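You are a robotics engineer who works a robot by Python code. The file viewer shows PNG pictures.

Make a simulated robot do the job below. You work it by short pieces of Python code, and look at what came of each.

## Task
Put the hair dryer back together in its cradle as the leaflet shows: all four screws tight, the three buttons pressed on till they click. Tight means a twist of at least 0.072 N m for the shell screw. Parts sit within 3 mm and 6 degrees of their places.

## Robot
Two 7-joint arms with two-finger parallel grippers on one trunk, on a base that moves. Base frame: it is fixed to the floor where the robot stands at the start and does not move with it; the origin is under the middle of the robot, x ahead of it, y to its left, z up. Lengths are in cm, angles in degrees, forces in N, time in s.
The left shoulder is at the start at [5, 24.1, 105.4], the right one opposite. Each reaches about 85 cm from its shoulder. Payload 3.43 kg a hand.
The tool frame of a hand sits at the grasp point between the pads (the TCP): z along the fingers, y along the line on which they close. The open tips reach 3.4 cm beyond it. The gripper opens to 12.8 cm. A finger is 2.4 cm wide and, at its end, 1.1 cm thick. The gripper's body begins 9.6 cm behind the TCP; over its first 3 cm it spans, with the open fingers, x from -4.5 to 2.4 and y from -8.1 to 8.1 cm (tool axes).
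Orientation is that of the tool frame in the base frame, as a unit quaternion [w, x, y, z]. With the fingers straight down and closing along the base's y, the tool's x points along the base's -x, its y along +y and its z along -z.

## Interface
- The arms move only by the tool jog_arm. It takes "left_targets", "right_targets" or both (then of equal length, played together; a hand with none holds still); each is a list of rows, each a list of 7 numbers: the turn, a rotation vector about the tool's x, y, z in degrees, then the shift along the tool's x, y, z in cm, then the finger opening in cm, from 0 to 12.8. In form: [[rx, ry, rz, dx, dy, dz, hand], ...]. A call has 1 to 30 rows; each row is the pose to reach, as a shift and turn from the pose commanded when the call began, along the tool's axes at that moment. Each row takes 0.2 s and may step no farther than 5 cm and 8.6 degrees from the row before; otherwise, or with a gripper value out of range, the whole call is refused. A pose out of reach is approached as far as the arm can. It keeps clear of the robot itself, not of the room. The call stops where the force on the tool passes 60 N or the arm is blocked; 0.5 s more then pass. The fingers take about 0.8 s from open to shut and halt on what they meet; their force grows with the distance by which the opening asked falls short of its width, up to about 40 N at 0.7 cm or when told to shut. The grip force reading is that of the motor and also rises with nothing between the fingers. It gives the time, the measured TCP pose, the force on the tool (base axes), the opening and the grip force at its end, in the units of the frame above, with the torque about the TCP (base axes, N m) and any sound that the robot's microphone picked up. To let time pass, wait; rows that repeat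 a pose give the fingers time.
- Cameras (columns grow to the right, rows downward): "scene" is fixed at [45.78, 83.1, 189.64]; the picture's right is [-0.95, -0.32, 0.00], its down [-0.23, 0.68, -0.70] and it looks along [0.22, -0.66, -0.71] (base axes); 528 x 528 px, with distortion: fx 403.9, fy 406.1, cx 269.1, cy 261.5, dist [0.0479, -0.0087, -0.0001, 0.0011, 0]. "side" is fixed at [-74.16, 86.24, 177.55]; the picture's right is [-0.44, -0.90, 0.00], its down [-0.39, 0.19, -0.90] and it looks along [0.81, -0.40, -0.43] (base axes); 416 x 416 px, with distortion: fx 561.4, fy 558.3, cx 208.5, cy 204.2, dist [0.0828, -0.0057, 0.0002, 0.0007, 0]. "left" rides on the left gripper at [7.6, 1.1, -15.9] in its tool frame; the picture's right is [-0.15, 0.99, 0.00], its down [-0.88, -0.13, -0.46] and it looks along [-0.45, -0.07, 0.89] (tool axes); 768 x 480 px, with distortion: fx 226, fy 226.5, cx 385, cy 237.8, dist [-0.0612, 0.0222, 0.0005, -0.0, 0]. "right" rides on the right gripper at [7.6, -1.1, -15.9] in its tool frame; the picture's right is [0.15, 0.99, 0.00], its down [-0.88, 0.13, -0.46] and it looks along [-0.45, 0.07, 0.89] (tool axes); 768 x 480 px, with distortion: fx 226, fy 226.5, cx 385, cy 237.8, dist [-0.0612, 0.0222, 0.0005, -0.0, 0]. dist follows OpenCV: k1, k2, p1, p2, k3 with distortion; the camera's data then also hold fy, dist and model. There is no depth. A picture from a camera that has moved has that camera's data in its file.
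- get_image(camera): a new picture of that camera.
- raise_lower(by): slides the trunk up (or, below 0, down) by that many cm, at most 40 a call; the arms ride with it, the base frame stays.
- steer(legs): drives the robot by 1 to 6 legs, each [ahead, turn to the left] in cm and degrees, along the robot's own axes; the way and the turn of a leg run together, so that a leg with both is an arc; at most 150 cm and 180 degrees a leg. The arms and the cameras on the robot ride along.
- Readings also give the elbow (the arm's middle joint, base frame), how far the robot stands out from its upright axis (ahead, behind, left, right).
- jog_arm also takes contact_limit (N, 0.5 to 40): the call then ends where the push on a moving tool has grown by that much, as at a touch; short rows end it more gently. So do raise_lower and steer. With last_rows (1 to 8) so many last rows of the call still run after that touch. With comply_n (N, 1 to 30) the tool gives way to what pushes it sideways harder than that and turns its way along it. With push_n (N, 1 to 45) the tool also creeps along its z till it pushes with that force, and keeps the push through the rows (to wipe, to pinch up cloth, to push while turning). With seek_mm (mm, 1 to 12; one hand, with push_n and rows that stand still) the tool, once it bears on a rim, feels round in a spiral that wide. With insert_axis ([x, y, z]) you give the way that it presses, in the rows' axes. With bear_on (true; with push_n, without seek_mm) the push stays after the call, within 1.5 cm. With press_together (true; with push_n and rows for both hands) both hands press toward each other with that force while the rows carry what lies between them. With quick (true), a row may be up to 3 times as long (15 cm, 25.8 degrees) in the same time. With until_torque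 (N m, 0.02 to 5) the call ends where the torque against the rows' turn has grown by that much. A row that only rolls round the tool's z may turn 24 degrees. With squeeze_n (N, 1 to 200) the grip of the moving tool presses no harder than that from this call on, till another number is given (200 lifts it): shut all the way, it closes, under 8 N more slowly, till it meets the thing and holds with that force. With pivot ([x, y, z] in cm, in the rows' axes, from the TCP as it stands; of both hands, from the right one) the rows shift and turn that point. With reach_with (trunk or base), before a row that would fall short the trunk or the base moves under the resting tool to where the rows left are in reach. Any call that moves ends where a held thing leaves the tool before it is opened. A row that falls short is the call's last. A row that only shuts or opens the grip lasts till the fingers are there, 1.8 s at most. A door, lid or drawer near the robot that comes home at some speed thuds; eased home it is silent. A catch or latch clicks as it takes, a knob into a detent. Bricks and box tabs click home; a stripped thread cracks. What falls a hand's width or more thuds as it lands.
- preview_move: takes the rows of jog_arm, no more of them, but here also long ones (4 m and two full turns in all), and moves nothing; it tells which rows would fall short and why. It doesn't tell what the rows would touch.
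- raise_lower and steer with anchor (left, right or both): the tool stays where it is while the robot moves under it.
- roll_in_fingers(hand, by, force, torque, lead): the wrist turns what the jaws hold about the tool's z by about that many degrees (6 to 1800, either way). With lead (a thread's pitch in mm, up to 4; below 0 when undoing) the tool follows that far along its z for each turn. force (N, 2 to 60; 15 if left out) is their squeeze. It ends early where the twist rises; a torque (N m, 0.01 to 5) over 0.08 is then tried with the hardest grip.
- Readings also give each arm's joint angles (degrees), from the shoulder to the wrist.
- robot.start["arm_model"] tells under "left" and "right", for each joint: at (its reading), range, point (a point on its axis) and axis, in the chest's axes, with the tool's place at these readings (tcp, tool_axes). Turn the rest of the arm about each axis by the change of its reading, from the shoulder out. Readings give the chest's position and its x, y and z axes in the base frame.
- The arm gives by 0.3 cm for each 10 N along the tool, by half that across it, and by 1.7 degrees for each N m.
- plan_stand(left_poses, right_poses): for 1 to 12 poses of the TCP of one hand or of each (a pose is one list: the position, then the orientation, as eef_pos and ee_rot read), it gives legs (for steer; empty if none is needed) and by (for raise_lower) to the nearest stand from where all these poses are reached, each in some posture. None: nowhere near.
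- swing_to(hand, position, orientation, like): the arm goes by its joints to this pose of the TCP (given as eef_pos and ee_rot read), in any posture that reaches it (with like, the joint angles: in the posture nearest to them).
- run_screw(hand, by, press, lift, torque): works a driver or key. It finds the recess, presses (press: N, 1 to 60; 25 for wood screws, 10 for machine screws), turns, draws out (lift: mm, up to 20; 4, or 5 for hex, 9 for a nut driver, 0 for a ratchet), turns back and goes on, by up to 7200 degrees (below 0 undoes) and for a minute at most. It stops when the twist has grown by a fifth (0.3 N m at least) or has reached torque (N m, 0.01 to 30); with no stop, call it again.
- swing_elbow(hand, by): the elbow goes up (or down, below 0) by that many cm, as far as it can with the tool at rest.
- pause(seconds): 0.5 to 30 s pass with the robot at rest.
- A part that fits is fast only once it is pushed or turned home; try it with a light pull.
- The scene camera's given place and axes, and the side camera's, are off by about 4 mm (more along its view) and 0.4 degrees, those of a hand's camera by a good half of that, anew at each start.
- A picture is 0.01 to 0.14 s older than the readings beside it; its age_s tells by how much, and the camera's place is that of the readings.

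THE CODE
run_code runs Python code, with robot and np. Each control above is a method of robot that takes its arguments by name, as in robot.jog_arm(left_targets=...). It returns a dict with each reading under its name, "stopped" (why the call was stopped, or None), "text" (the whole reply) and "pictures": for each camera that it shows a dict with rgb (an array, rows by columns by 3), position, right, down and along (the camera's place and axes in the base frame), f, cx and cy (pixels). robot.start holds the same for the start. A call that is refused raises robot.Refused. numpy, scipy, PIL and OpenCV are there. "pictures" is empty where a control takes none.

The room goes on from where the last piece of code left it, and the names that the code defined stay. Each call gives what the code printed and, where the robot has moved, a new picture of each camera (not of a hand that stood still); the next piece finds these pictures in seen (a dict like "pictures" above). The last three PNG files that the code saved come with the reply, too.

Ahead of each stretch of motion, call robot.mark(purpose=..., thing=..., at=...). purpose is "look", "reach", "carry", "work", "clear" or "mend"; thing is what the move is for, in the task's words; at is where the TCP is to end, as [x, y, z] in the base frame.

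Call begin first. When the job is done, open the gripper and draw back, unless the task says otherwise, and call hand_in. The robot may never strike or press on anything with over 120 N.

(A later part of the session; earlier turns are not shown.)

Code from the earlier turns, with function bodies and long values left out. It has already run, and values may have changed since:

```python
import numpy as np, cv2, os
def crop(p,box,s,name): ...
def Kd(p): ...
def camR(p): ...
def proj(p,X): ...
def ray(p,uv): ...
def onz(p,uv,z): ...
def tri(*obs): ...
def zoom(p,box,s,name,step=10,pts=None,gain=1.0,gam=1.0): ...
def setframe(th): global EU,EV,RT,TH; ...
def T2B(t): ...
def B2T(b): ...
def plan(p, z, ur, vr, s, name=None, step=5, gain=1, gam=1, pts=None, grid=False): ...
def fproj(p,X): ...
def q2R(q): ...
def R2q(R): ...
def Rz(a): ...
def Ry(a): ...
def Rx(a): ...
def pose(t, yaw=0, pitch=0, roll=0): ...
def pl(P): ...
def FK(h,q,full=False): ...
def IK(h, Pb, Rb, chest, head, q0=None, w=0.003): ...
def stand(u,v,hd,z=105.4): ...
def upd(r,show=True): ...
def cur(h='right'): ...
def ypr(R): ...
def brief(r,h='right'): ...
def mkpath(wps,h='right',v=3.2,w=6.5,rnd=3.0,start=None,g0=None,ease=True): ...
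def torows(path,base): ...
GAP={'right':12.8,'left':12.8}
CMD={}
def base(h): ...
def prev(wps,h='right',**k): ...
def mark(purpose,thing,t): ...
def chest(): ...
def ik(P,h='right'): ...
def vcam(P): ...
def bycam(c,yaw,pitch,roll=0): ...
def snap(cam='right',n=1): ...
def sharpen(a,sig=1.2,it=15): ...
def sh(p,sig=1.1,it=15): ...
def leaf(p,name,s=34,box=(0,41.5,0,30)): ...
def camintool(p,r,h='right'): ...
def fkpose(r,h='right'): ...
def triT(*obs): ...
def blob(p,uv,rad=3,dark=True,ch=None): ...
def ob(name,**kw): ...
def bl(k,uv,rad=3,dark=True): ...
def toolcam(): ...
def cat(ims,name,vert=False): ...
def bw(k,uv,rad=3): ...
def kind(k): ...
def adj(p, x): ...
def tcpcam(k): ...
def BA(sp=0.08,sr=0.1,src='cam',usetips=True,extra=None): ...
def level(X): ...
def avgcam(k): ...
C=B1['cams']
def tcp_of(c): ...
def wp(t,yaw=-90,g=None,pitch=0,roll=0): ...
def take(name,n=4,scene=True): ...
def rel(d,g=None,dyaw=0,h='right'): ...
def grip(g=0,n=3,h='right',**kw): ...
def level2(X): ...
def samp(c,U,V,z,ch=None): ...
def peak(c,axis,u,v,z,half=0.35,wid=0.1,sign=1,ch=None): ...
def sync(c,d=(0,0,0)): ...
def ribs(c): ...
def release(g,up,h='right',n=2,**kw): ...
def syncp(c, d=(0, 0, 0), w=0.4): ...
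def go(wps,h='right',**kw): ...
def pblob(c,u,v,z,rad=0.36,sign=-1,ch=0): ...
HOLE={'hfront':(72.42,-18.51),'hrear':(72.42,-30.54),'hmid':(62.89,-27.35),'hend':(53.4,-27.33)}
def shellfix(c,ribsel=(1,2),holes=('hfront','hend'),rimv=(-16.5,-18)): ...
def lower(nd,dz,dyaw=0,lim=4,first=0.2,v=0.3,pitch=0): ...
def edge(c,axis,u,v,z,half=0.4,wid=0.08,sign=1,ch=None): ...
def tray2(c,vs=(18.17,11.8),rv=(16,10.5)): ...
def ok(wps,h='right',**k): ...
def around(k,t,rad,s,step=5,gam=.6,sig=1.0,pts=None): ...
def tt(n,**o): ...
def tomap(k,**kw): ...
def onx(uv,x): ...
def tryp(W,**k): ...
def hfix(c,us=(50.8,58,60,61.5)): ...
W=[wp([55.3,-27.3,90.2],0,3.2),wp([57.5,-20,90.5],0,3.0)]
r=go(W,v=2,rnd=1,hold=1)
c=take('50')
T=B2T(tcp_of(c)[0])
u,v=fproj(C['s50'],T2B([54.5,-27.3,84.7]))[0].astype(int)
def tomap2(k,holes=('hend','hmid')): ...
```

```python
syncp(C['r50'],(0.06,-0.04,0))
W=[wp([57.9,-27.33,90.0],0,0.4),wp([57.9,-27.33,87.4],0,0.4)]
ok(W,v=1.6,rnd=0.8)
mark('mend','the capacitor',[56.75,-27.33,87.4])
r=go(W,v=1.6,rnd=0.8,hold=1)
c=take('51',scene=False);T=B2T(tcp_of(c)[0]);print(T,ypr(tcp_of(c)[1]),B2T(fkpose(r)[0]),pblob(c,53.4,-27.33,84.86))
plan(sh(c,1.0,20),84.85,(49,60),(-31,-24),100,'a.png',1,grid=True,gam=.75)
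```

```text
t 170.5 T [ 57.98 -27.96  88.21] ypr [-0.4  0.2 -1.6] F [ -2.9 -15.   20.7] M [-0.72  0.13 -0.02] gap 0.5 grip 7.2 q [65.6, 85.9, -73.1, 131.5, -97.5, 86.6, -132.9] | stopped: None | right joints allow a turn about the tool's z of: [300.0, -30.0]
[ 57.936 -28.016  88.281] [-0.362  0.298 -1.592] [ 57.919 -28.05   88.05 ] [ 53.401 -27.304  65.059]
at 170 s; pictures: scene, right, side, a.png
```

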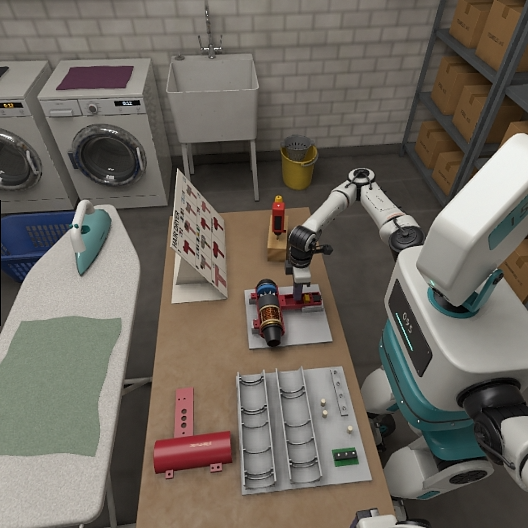

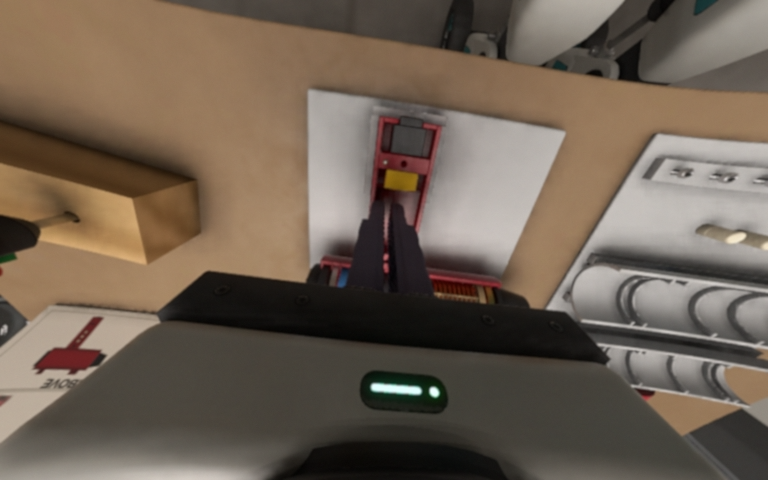

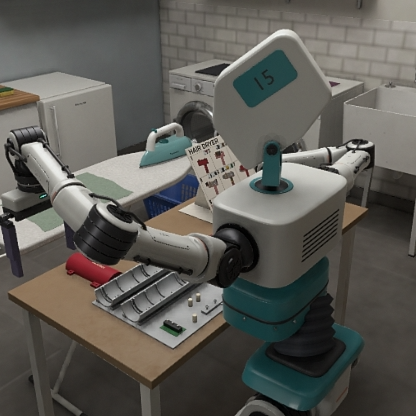

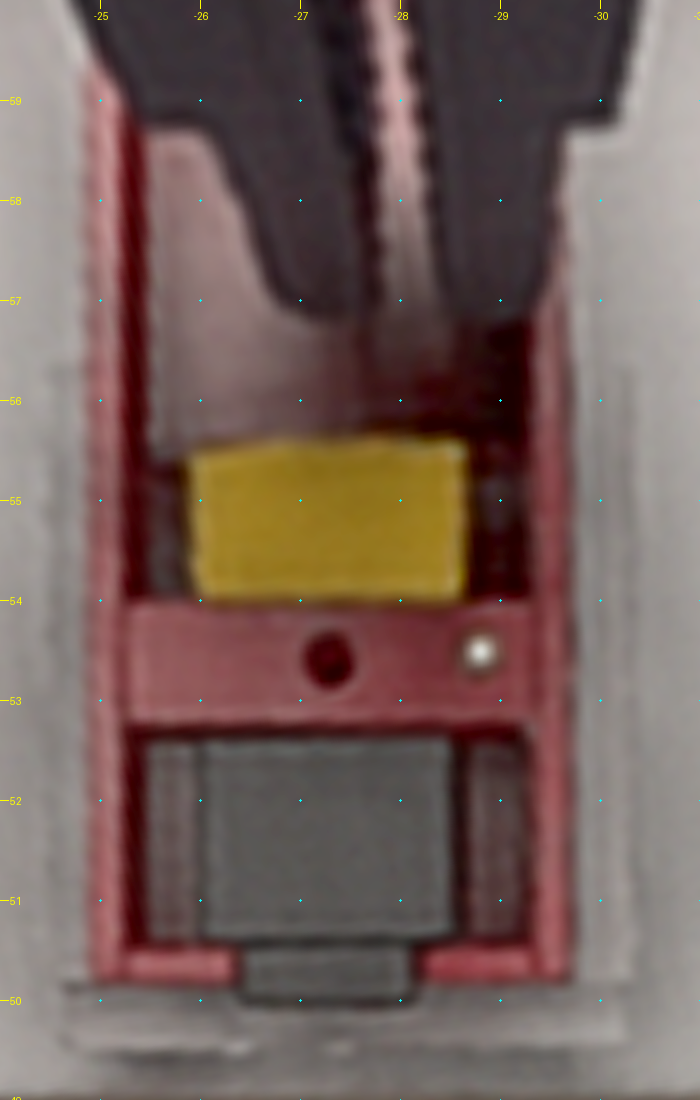

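```python
mark('mend','the capacitor',[57.9,-27.33,88.7])
r=robot.jog_arm(right_targets=[[0,0,0,0,0,-0.6,0.4],[0,0,0,0,0,-1.2,0.4],[0,0,0,0,0,-1.35,0.4]]);upd(r)
CMD['right']=(CMD['right'][0]+[0,0,1.35],CMD['right'][1])
c=take('52',scene=False);T=B2T(tcp_of(c)[0]);print(T,ypr(tcp_of(c)[1]),B2T(fkpose(r)[0]),pblob(c,53.4,-27.33,84.86))
plan(sh(c,1.0,20),84.85,(49,60),(-31,-24),100,'a.png',1,grid=True,gam=.75)
```

```text
t 171.4 T [ 58.02 -27.33  88.79] ypr [ 0.2 -0.   0. ] F [-0.3 -0.3  0. ] M [ 0.01 -0.02  0.03] gap 0.54 grip 0.0 q [66.2, 86.1, -72.2, 131.7, -95.2, 86.5, -133.6] | stopped: None | right joints allow a turn about the tool's z of: [300.0, -30.0]
[ 57.981 -27.311  88.77 ] [ 0.194 -0.007  0.045] [ 58.102 -27.389  88.735] [ 53.452 -27.29   71.559]
at 171 s; pictures: scene, right, side, a.png
```

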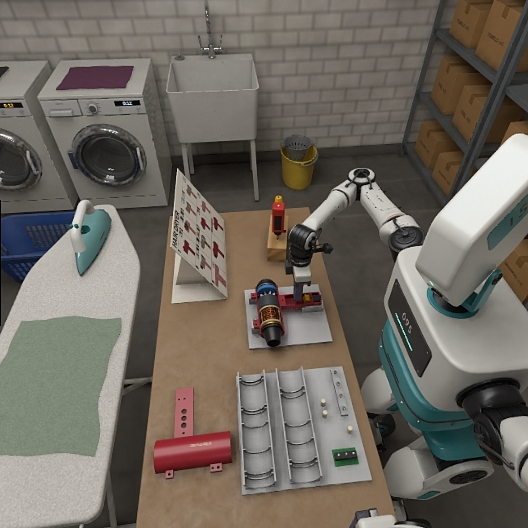

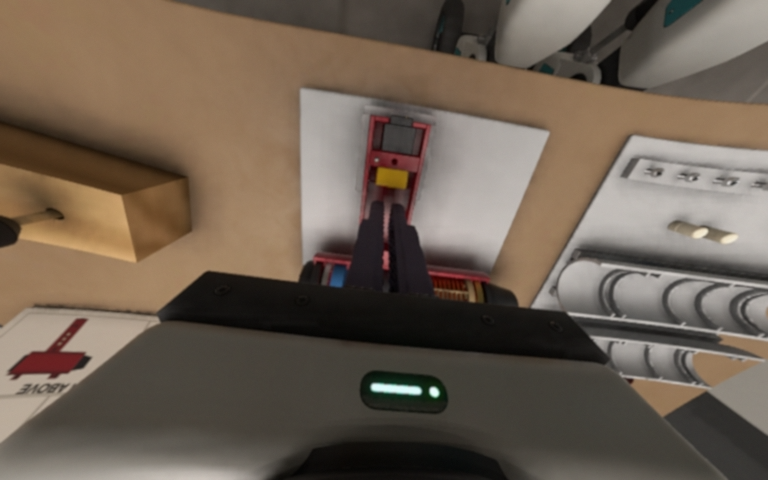

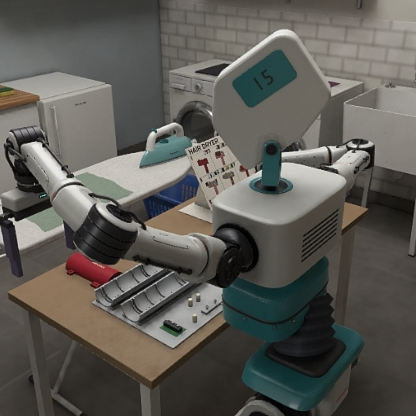

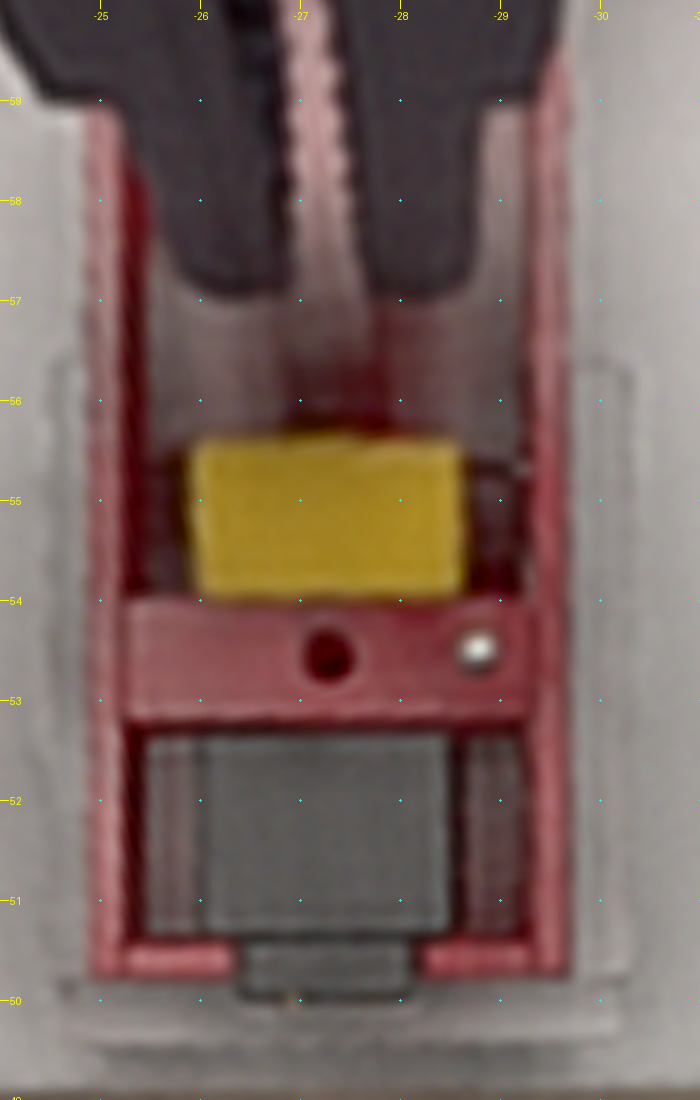

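```python
mark('mend','the capacitor',[56.75,-27.3,87.38])
r=go([rel([-0.3,0,-1.38]),rel([-1.4,0,-1.38])],v=0.22,rnd=0,ease=False,contact_limit=3.5)
c=take('53',scene=False);T=B2T(tcp_of(c)[0]);print(T,ypr(tcp_of(c)[1]),B2T(fkpose(r)[0]),pblob(c,53.4,-27.33,84.86))
plan(sh(c,1.0,20),84.85,(49,60),(-31,-24),100,'a.png',1,grid=True,gam=.75)
```

```text
t 174.1 T [ 56.65 -27.4   87.29] ypr [0.1 0.1 0.1] F [ 2.4 -0.9 -1.2] M [-0.01 -0.11  0.03] gap 0.54 grip 0.2 q [63.7, 88.0, -73.7, 133.9, -97.7, 83.2, -132.9] | stopped: None | right joints allow a turn about the tool's z of: [300.0, -40.0]
[ 56.633 -27.335  87.304] [0.107 0.135 0.069] [ 56.803 -27.34   87.242] [ 53.399 -27.329  38.256]
at 174 s; pictures: scene, right, side, a.png
```

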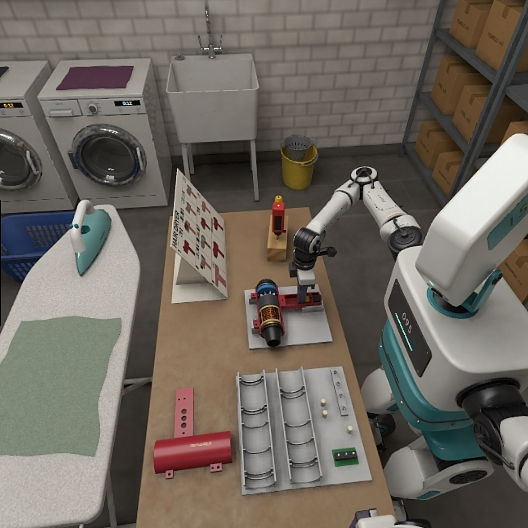

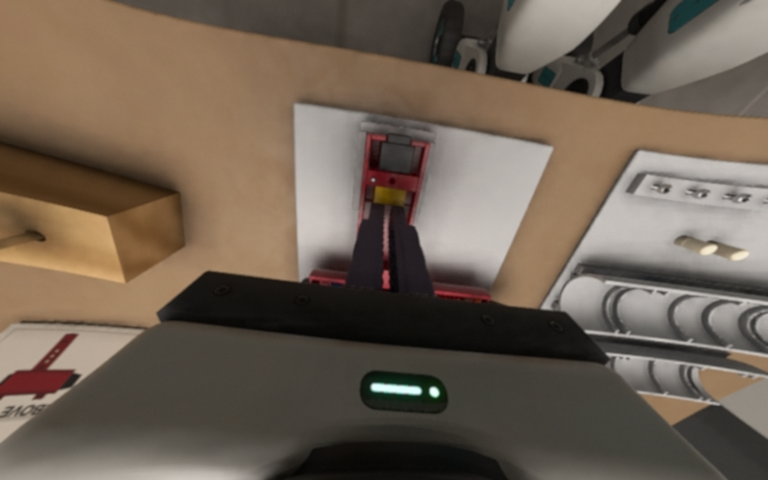

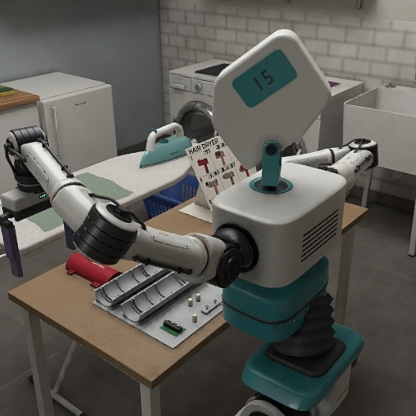

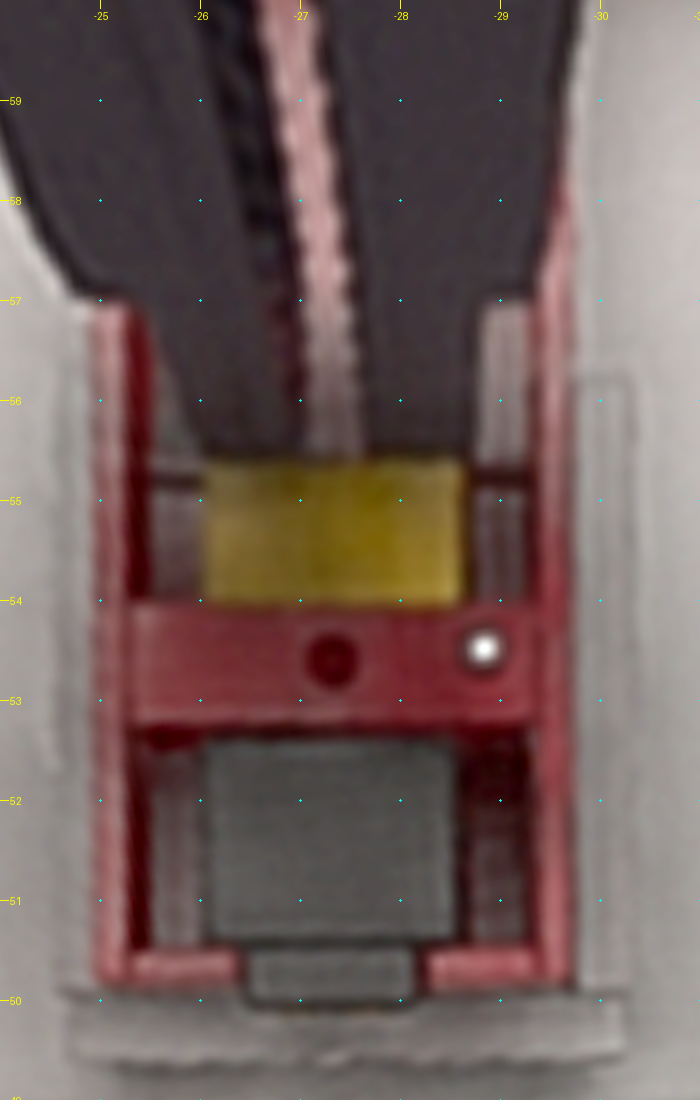

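```python
syncp(C['r53'],(-0.03,0,0))
W=[wp([57.3,-27.33,87.6],0,0.5),wp([57.4,-27.33,90.3],0,0.5),wp([57.4,-20,90.5],0,2.6)]
ok(W,v=1.8,rnd=0.6)
mark('reach','the switch board',[53.0,21.17,84.8])
r=go(W,v=1.8,rnd=0.6,hold=1)
c=take('54',scene=False);T=B2T(tcp_of(c)[0]);print(T,ypr(tcp_of(c)[1]),B2T(fkpose(r)[0]))
cat([around(k,[54.5,-27.3,84.7],35,11,gam=.7) for k in('r53','r54')],'a.png')
```

```text
t 176.6 T [ 57.33 -19.86  90.43] ypr [-0.  -0.2  0. ] F [ 0.1 -0.2  0.1] M [-0.01  0.02  0.01] gap 2.93 grip 0.0 q [70.7, 73.0, -72.5, 136.8, -94.4, 93.5, -116.1] | stopped: None | right joints allow a turn about the tool's z of: [280.0, -50.0]
[ 57.295 -19.847  90.474] [ 0.034 -0.266 -0.008] [ 57.336 -19.965  90.334]
at 177 s; pictures: scene, right, side, a.png
```

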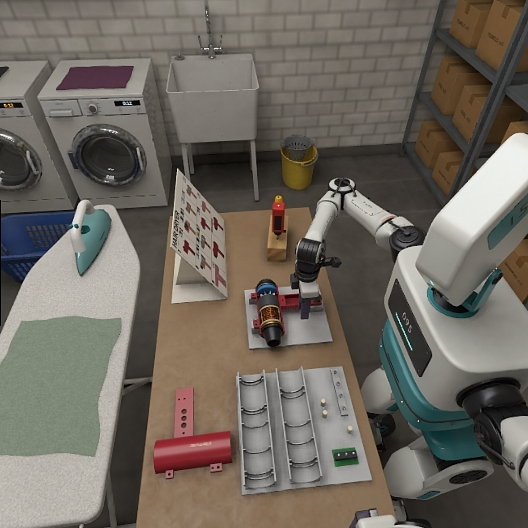

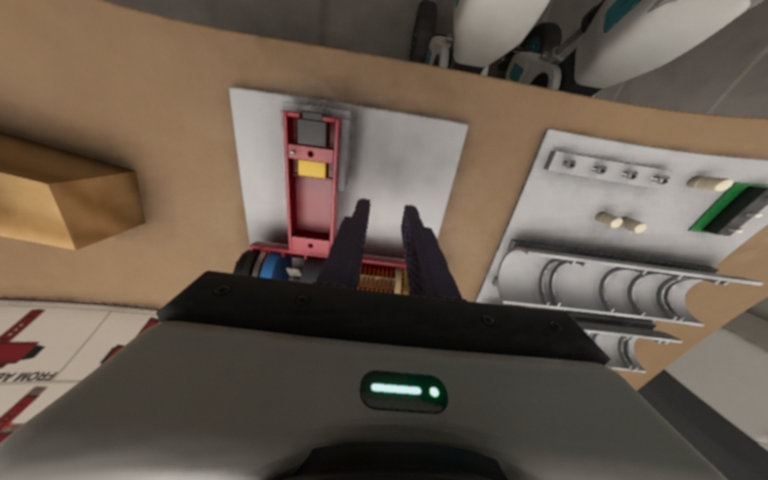

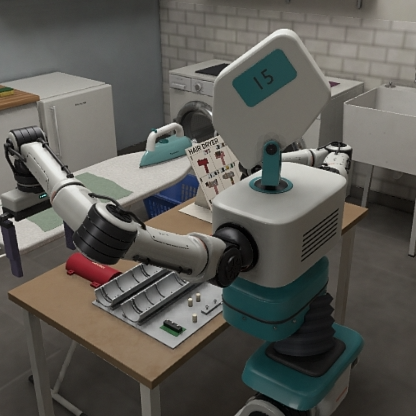

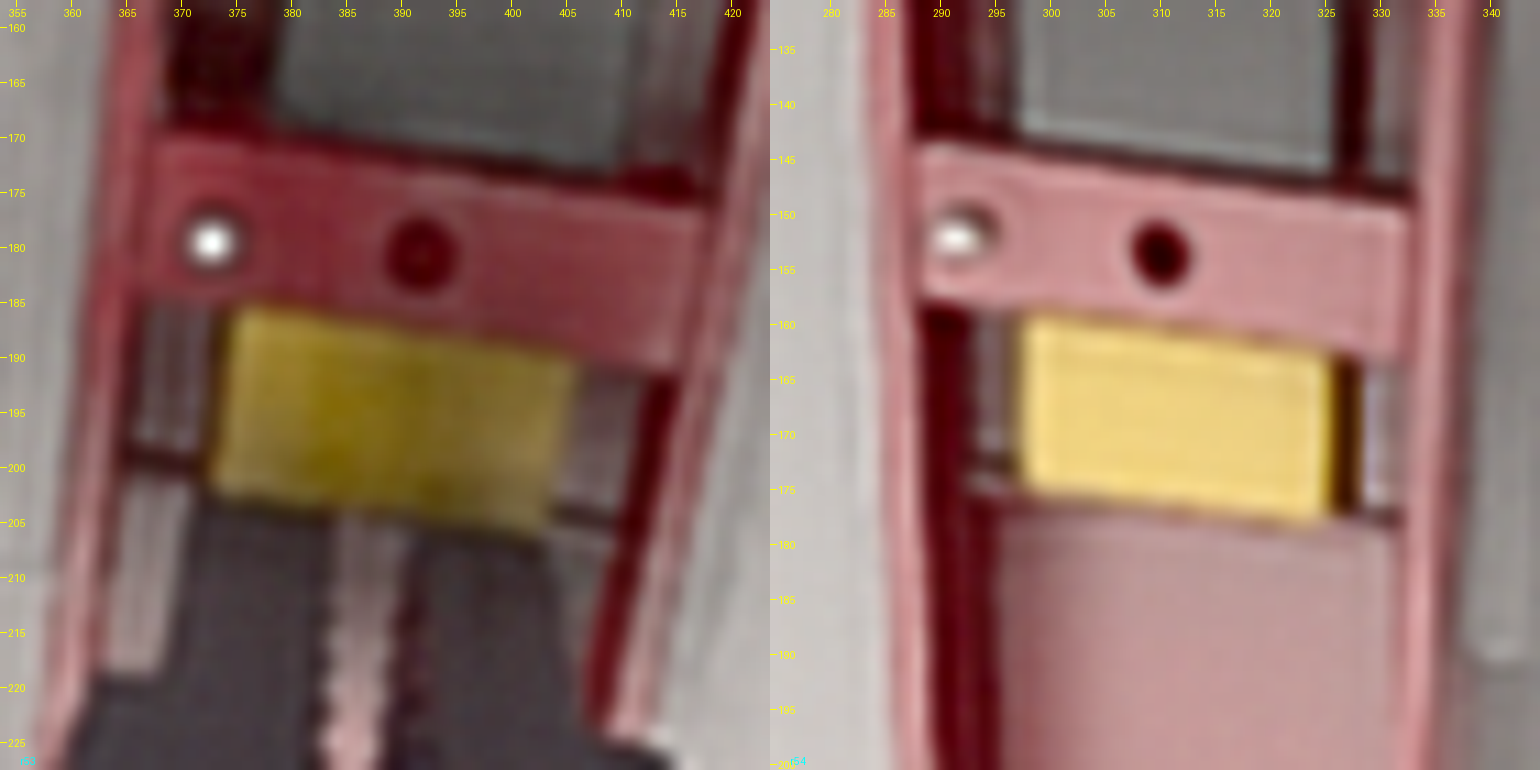

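```python
tomap2('r53',('hend',));tomap2('r54',('hend',))
tt('FR',mr53=(372.7,202.5),mr54=(297,175));tt('FL',mr53=(403.7,206.7),mr54=(325.3,178.3))
syncp(C['r54'],(0.02,-0.03,-0.03))
W=[wp([56,10,90.5],0.5,2.9),wp([52.98,21.18,89.5],0.6,2.9),wp([52.98,21.18,85.2],0.6,2.9)]
ok(W,v=3,rnd=1.5)
mark('reach','the switch board',[52.98,21.18,84.85])
r=go(W,v=3,rnd=1.5,hold=1)
c=take('55',scene=False);T=B2T(tcp_of(c)[0]);print(T,ypr(tcp_of(c)[1]),B2T(fkpose(r)[0]))
cat([plan(sh(c,1.0,20),z,(48,58),(17,25),90,None,1,grid=True,gam=.75) for z in(80.65,82.0)],'b.png')
```

```text
r53 [[-0.0, 0.0]]
r54 [[-0.03, 0.03]]
FR [ 55.52 -28.62  84.62] [[-0.1, 0.3], [0.1, -0.3]]
FL [ 55.5  -25.94  84.58] [[-0.0, 0.1], [0.0, -0.1]]
t 181.6 T [52.87 21.18 85.38] ypr [ 0.5 -0.2  0. ] F [-0.2 -0.2 -1.2] M [-0.02  0.03  0.01] gap 3.02 grip 0.0 q [76.0, -12.2, -91.6, 94.5, -103.5, 92.3, -72.8] | stopped: None | right joints allow a turn about the tool's z of: [180.0, -100.0]
[52.911 21.156 85.373] [ 0.45  -0.136  0.062] [52.899 21.309 85.387]
at 182 s; pictures: scene, right, side, b.png
```

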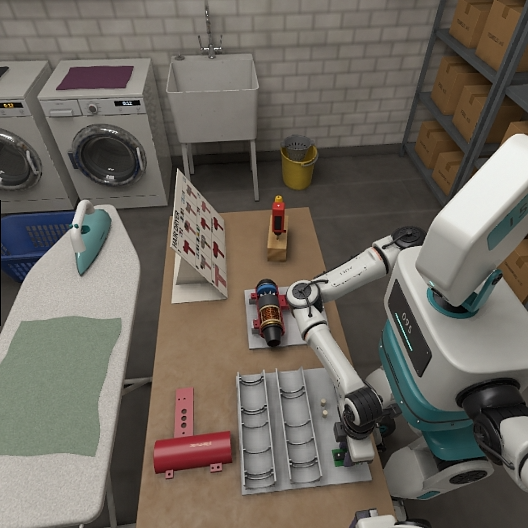

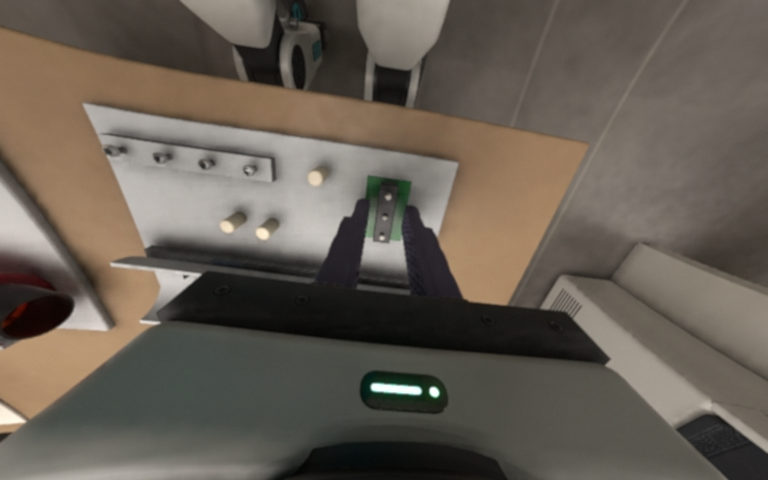

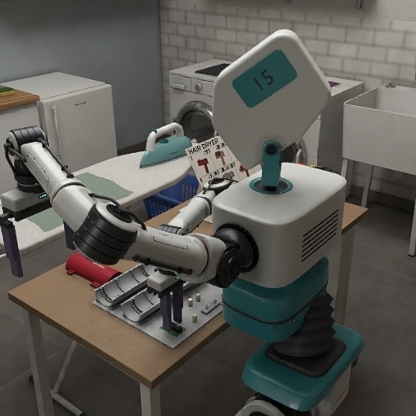

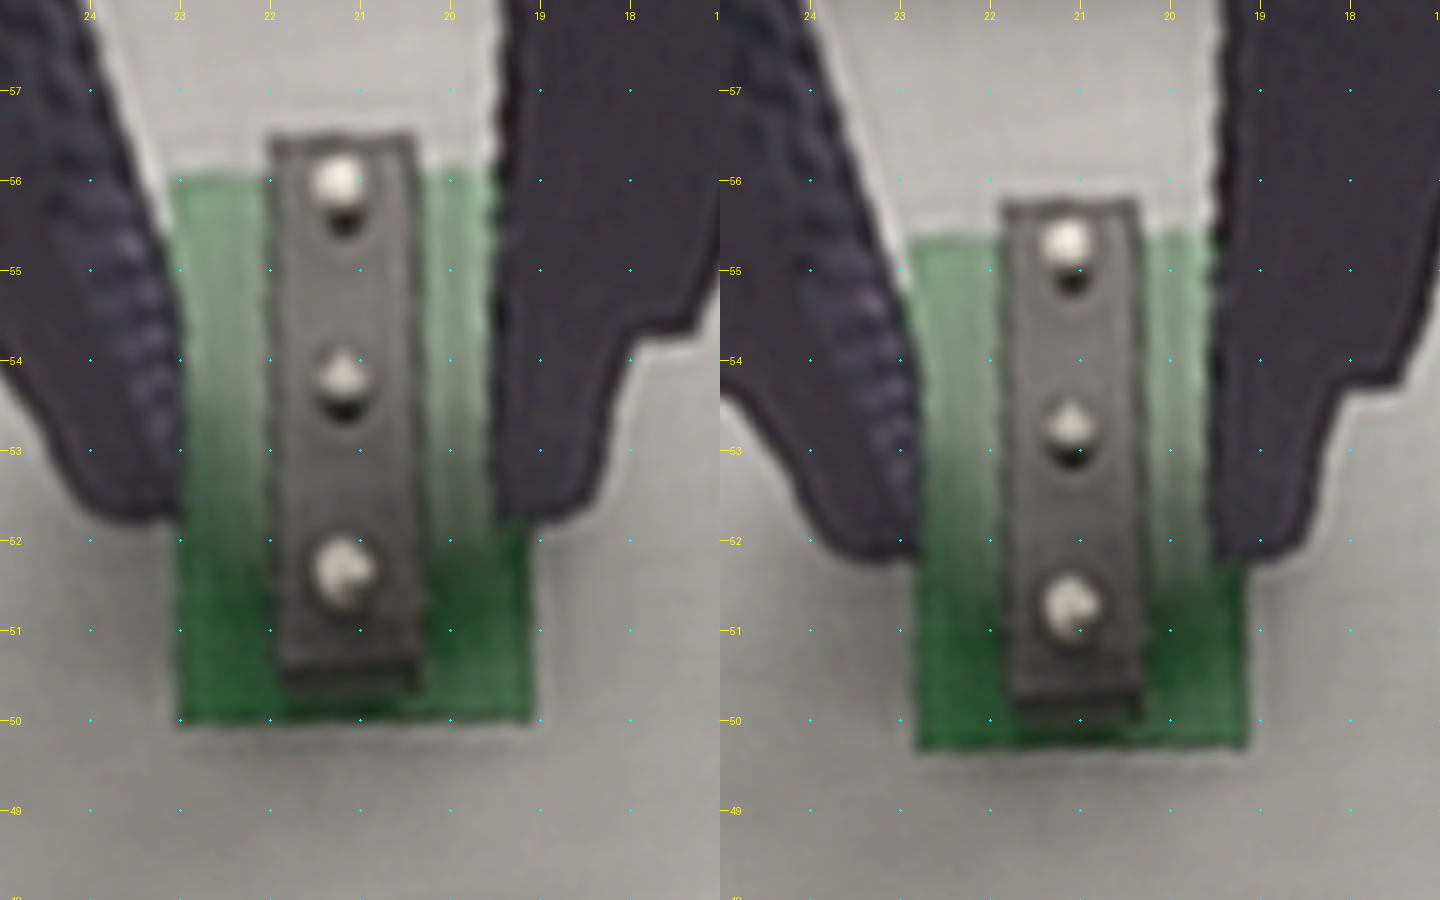

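```python
r=go([rel([0.1,-0.07,-0.55],2.3,dyaw=0.2)],v=0.5)
r=grip(0,2,squeeze_n=15)
c=take('56',scene=False);T=B2T(tcp_of(c)[0]);print(T,ypr(tcp_of(c)[1]),B2T(fkpose(r)[0]))
assert 1.2<r['right_finger_gap']<1.8
ZP=T[2]
def bedges(c,z,u0,v0):
    e=[edge(c,'u',u0-3.05,v0+d,z,sign=-1,ch=0) for d in(-1.4,1.4)],[edge(c,'u',u0+3.05,v0+d,z,sign=1,ch=0) for d in(-1.0,1.1)],[edge(c,'v',u0-2.3,v0+2,z,sign=1,ch=0),edge(c,'v',u0-2.3,v0-2,z,sign=-1,ch=0)];print(e)
bedges(c,80.65,53.0,21.1)
cat([plan(sh(c,1.0,20),z,(48,58),(17,25),90,None,1,grid=True,gam=.75) for z in(80.65,82.0)],'a.png')
syncp(c)
W=[wp([53.0,21.1,91],0.6),wp([58,-15,92],0.2),wp([58.93,-27.33,91.8],0),wp([58.93,-27.33,89.8],0)]
ok(W,v=2.6,rnd=1.5)
mark('carry','the switch board',[58.93,-27.33,87.35])
r=go(W,v=2.6,rnd=1.5,hold=1)
c=take('57');T=B2T(tcp_of(c)[0]);print(T,ypr(tcp_of(c)[1]),B2T(fkpose(r)[0]))
print(pblob(c,53.4,-27.33,84.86),pblob(c,62.89,-27.35,84.86));hfix(c,(50.8,52,54.5))
cat([plan(sh(c,1.0,20),z,(49,65),(-31,-24),75,None,1,grid=True,gam=.75) for z in(84.85,T[2]-ZP+80.65)],'b.png')
```

```text
t 182.3 T [53.15 21.14 84.83] ypr [ 0.8 -0.1  0.2] F [ 0.7  0.2 -0.1] M [0.   0.   0.02] gap 2.32 grip 0.0 q [75.7, -11.8, -92.1, 94.6, -103.9, 91.8, -73.3] | stopped: None | right joints allow a turn about the tool's z of: [190.0, -100.0]
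t 183.8 T [53.11 21.03 84.83] ypr [ 0.8 -0.1  0.2] F [ 0.1 -0.2 -0.2] M [-0.05  0.02  0.01] gap 1.53 grip 11.7 q [75.7, -11.7, -92.1, 94.8, -103.9, 91.8, -73.2] | stopped: None | right joints allow a turn about the tool's z of: [190.0, -100.0]
[53.032 21.011 84.877] [ 0.813 -0.102  0.189] [52.986 21.092 84.956]
([50.026, 49.97], [56.232, 56.143], [23.016, 19.015])
t 189.0 T [ 59.11 -27.33  89.64] ypr [-0.  -0.  -0.2] F [ 0.  -0.2 -0.2] M [ 0.    0.   -0.03] gap 1.53 grip 11.9 q [75.2, 84.1, -79.5, 129.5, -94.0, 87.9, -133.6] | stopped: None | right joints allow a turn about the tool's z of: [300.0, -30.0]
[ 59.124 -27.357  89.734] [ 0.003 -0.01  -0.269] [ 59.179 -27.245  89.55 ]
[ 53.377 -27.335  87.516] [ 62.859 -27.719  46.141]
left edge [-25.27, -25.278, -25.261] right edge [-29.807, -29.812, -29.748]
boss far [53.838, 53.822] pocket far [61.769, 61.979] plate near [48.748, 48.75, 48.821] plate L,R -12.592 -36.492
at 189 s; pictures: scene, right, side, a.png, b.png
```

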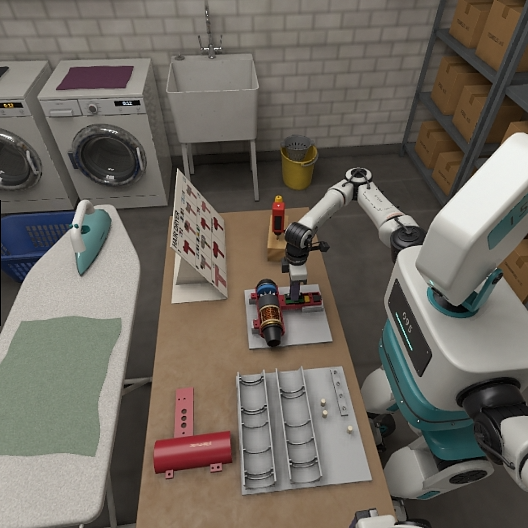

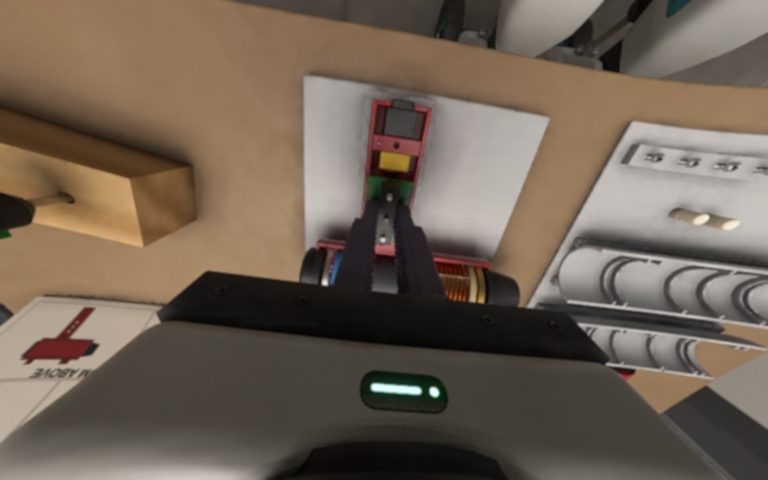

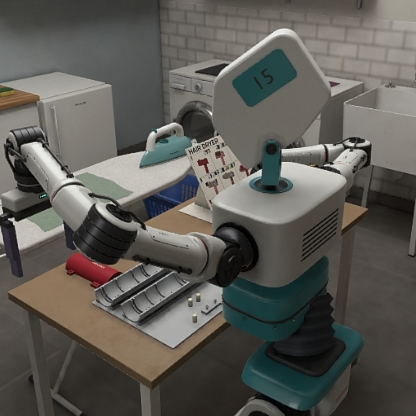

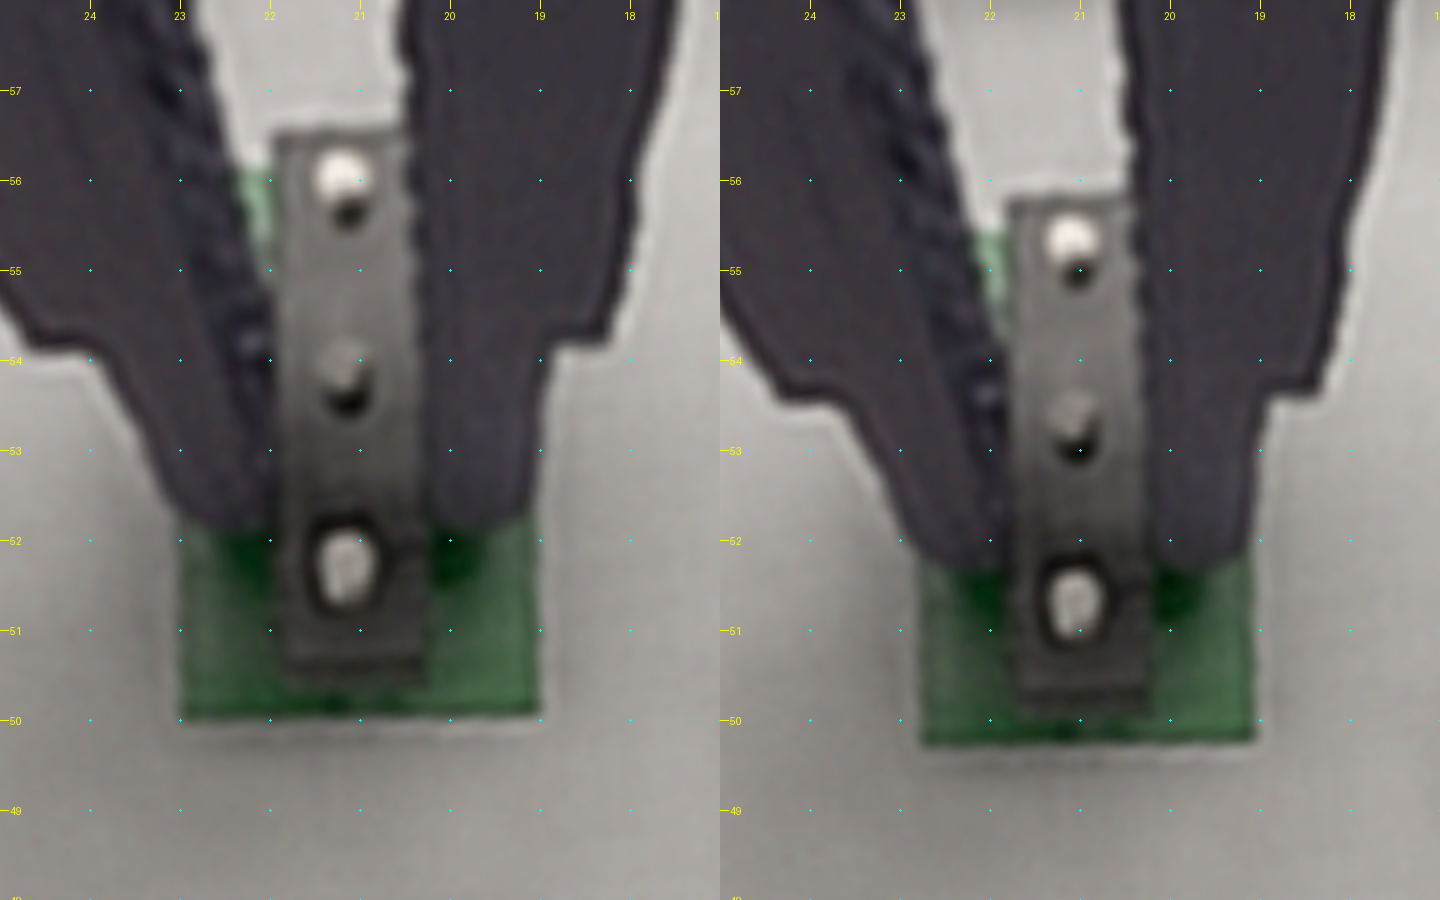

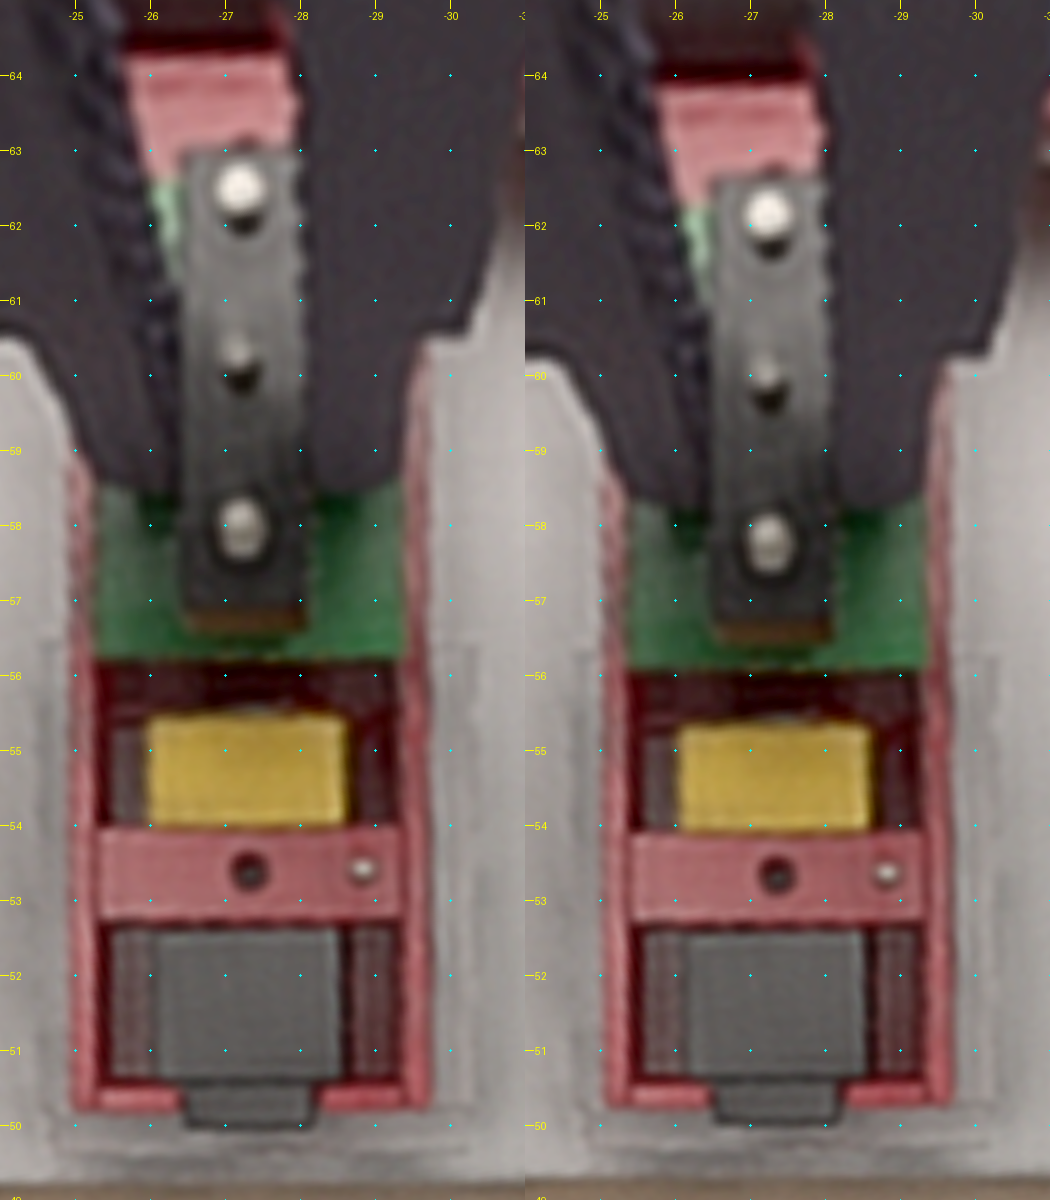

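```python
print(T, cur(), CMD, GAP)
```

```text
[ 59.124 -27.357  89.734] (array([65.12, -0.36, 89.64]), array([[-0.91 , -0.414,  0.001],
       [-0.414,  0.91 , -0.004],
       [ 0.001, -0.004, -1.   ]])) {'right': (array([64.958, -0.431, 89.8  ]), array([[-0.91 , -0.415,  0.   ],
       [-0.415,  0.91 ,  0.   ],
       [-0.   ,  0.   , -1.   ]]))} {'right': 0.0, 'left': 12.8}
at 189 s; pictures: none, as the robot has not moved
```

```python
mark('carry','switch board',[58.9,-27.35,87.35])
r=lower([-0.23,0.0],T[2]-87.15,lim=5)
print(r['text'])
c=take('58');print(B2T(tcp_of(c)[0]).round(2),ypr(tcp_of(c)[1]))
cat([around('r58',[58.9,-27.35,84.5],50,6),around('r57',[58.9,-27.35,84.5],50,6)],'a.png')
```

```text
t 191.2 T [ 58.87 -27.38  88.06] ypr [-0.1 -0.1  0.1] F [-0.2 -0.7 -0.1] M [-0.01  0.03 -0.01] gap 1.53 grip 12.3 q [72.8, 84.6, -80.8, 129.5, -96.1, 84.8, -133.8] | stopped: stopped in row 8 (right hand): the force on the tool changed by as much as was asked; the commanded pose now lies on the row's line, as far along as the tool got | right joints allow a turn about the tool's z of: [300.0, -30.0] / stopped in row 8 (right hand): the force on the tool changed by as much as was asked; the commanded pose now lies on the row's line, as far along as the tool got
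time: 191.2
left_eef_pos: [34.83, 71.83, 116.57]
left_ee_rot: [0.001, -0.221, 0.975, -0.002]
left_wrist_force: [0.0, 0.8, -0.7]
left_torque: [0.01, -0.01, -0.01]
left_finger_gap: 12.81
left_grip_force: 0.3
left_joint angles: [-3.9, 122.1, 22.8, 94.9, 124.5, -102.6, 16.6]
left_elbow: [6.25, 65.76, 132.45]
right_eef_pos: [64.92, -0.5, 88.06]
right_ee_rot: [-0.001, -0.211, 0.977, 0.001]
right_wrist_force: [0.1, -0.7, -0.1]
right_torque: [-0.02, 0.02, -0.01]
right_finger_gap: 1.53
right_grip_force: 12.3
right_joint angles: [72.8, 84.6, -80.8, 129.5, -96.1, 84.8, -133.8]
right_elbow: [53.35, -28.21, 114.24]
right joints allow a turn about the tool's z of: [300.0, -30.0]
trunk travel left (down, up): [-32.7, 7.4]
robot x, y, heading: [20.69, 17.25, 25.6]
stands out: [40.8, 28.0, 56.9, 61.1]
chest position: [20.71, 17.2, 115.44]
chest axes: [[0.9018, 0.4321, 0.0], [-0.4321, 0.9018, 0.0], [0.0, 0.0, 1.0]]
stopped in row 8 (right hand): the force on the tool changed by as much as was asked; the commanded pose now lies on the row's line, as far along as the tool got
[ 58.91 -27.36  88.05] [-0.103 -0.03   0.205]
at 191 s; pictures: scene, right, side, a.png
```

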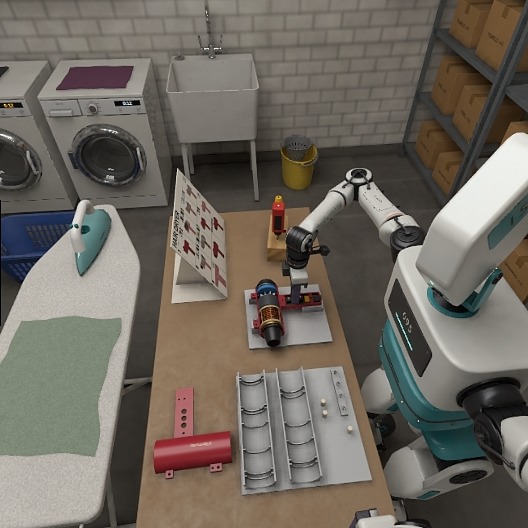

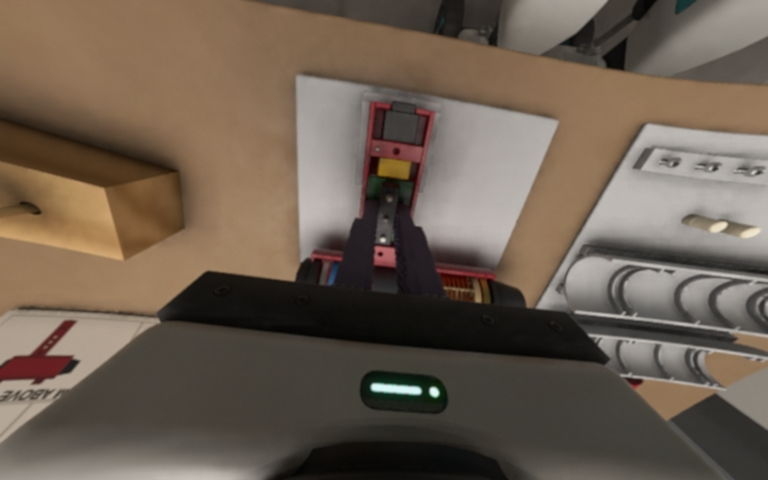

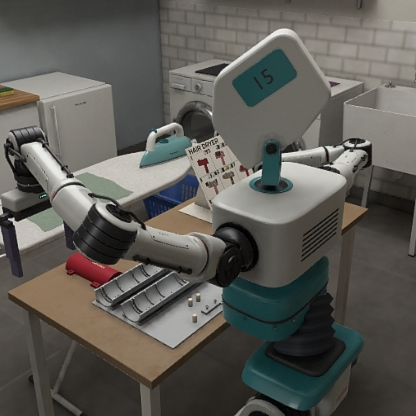

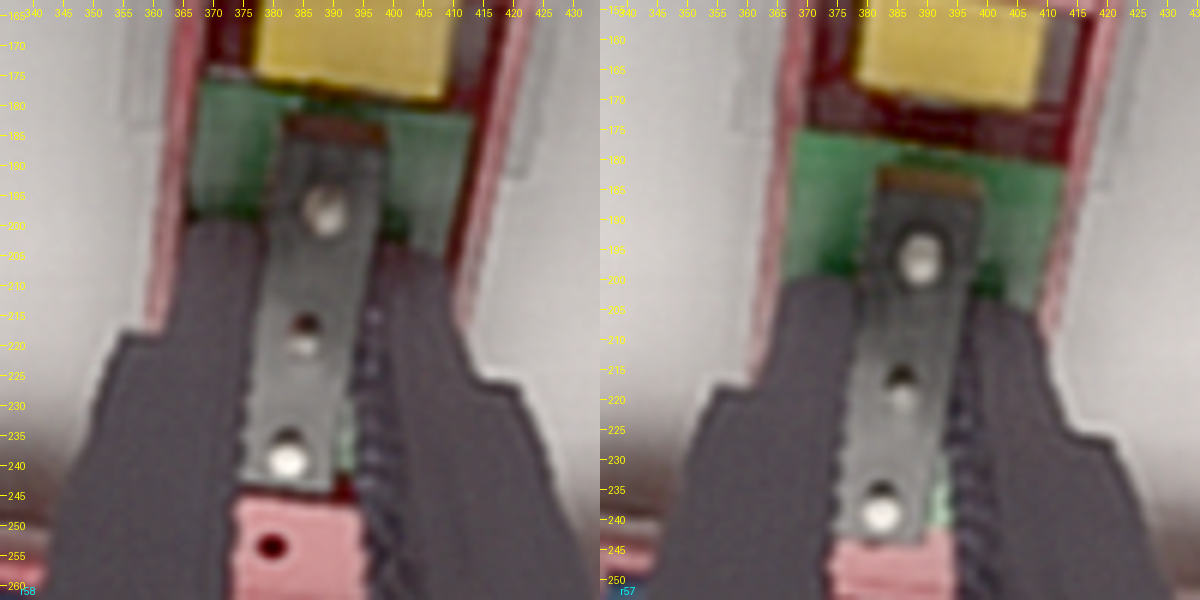

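```python
print([k for k in C if k.startswith('r')])
for k in ['r50','r51','r52','r53','r54','r55','r56','r57','r58']:
    if k in C: print(k,B2T(tcp_of(C[k])[0]).round(2),ypr(tcp_of(C[k])[1]).round(1),B2T(C[k]['position']).round(1))
ims=[plan(sh(C[k],1.0,20),83.75,(52,64.5),(-30.5,-24),60,None,1,gam=.6,grid=True) for k in ['r58','r57','r53']]
cat(ims,'a.png')
```

```text
['r0', 'r1', 'r4', 'r5', 'r6', 'r7', 'r8', 'r9', 'r10', 'r11', 'r12', 'r13', 'r14', 'r15', 'r16', 'r17', 'r18', 'r19', 'r20', 'r21', 'r22', 'r23', 'r24', 'r25', 'r26', 'r27', 'r28', 'r29', 'r30', 'r31', 'r32', 'r33', 'r34', 'r35', 'r36', 'r37', 'r38', 'r39', 'r40', 'r41', 'r42', 'r43', 'r44', 'r45', 'r46', 'r47', 'r48', 'r49', 'r50', 'r51', 'r52', 'r53', 'r54', 'r55', 'r56', 'r57', 'r58']
r50 [ 57.29 -20.    90.5 ] [-0.1 -0.  -0. ] [ 49.9 -21.2 106.2]
r51 [ 57.94 -28.02  88.28] [-0.4  0.3 -1.6] [ 50.5 -28.7 103.9]
r52 [ 57.98 -27.31  88.77] [ 0.2 -0.   0. ] [ 50.6 -28.5 104.4]
r53 [ 56.63 -27.33  87.3 ] [0.1 0.1 0.1] [ 49.2 -28.5 102.9]
r54 [ 57.29 -19.85  90.47] [ 0.  -0.3 -0. ] [ 50.  -21.  106.2]
r55 [52.91 21.16 85.37] [ 0.4 -0.1  0.1] [ 45.6  19.9 101. ]
r56 [53.03 21.01 84.88] [ 0.8 -0.1  0.2] [ 45.7  19.7 100.5]
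r57 [ 59.12 -27.36  89.73] [ 0.  -0.  -0.3] [ 51.7 -28.4 105.4]
r58 [ 58.91 -27.36  88.05] [-0.1 -0.   0.2] [ 51.5 -28.6 103.7]
at 191 s; pictures: a.png
```

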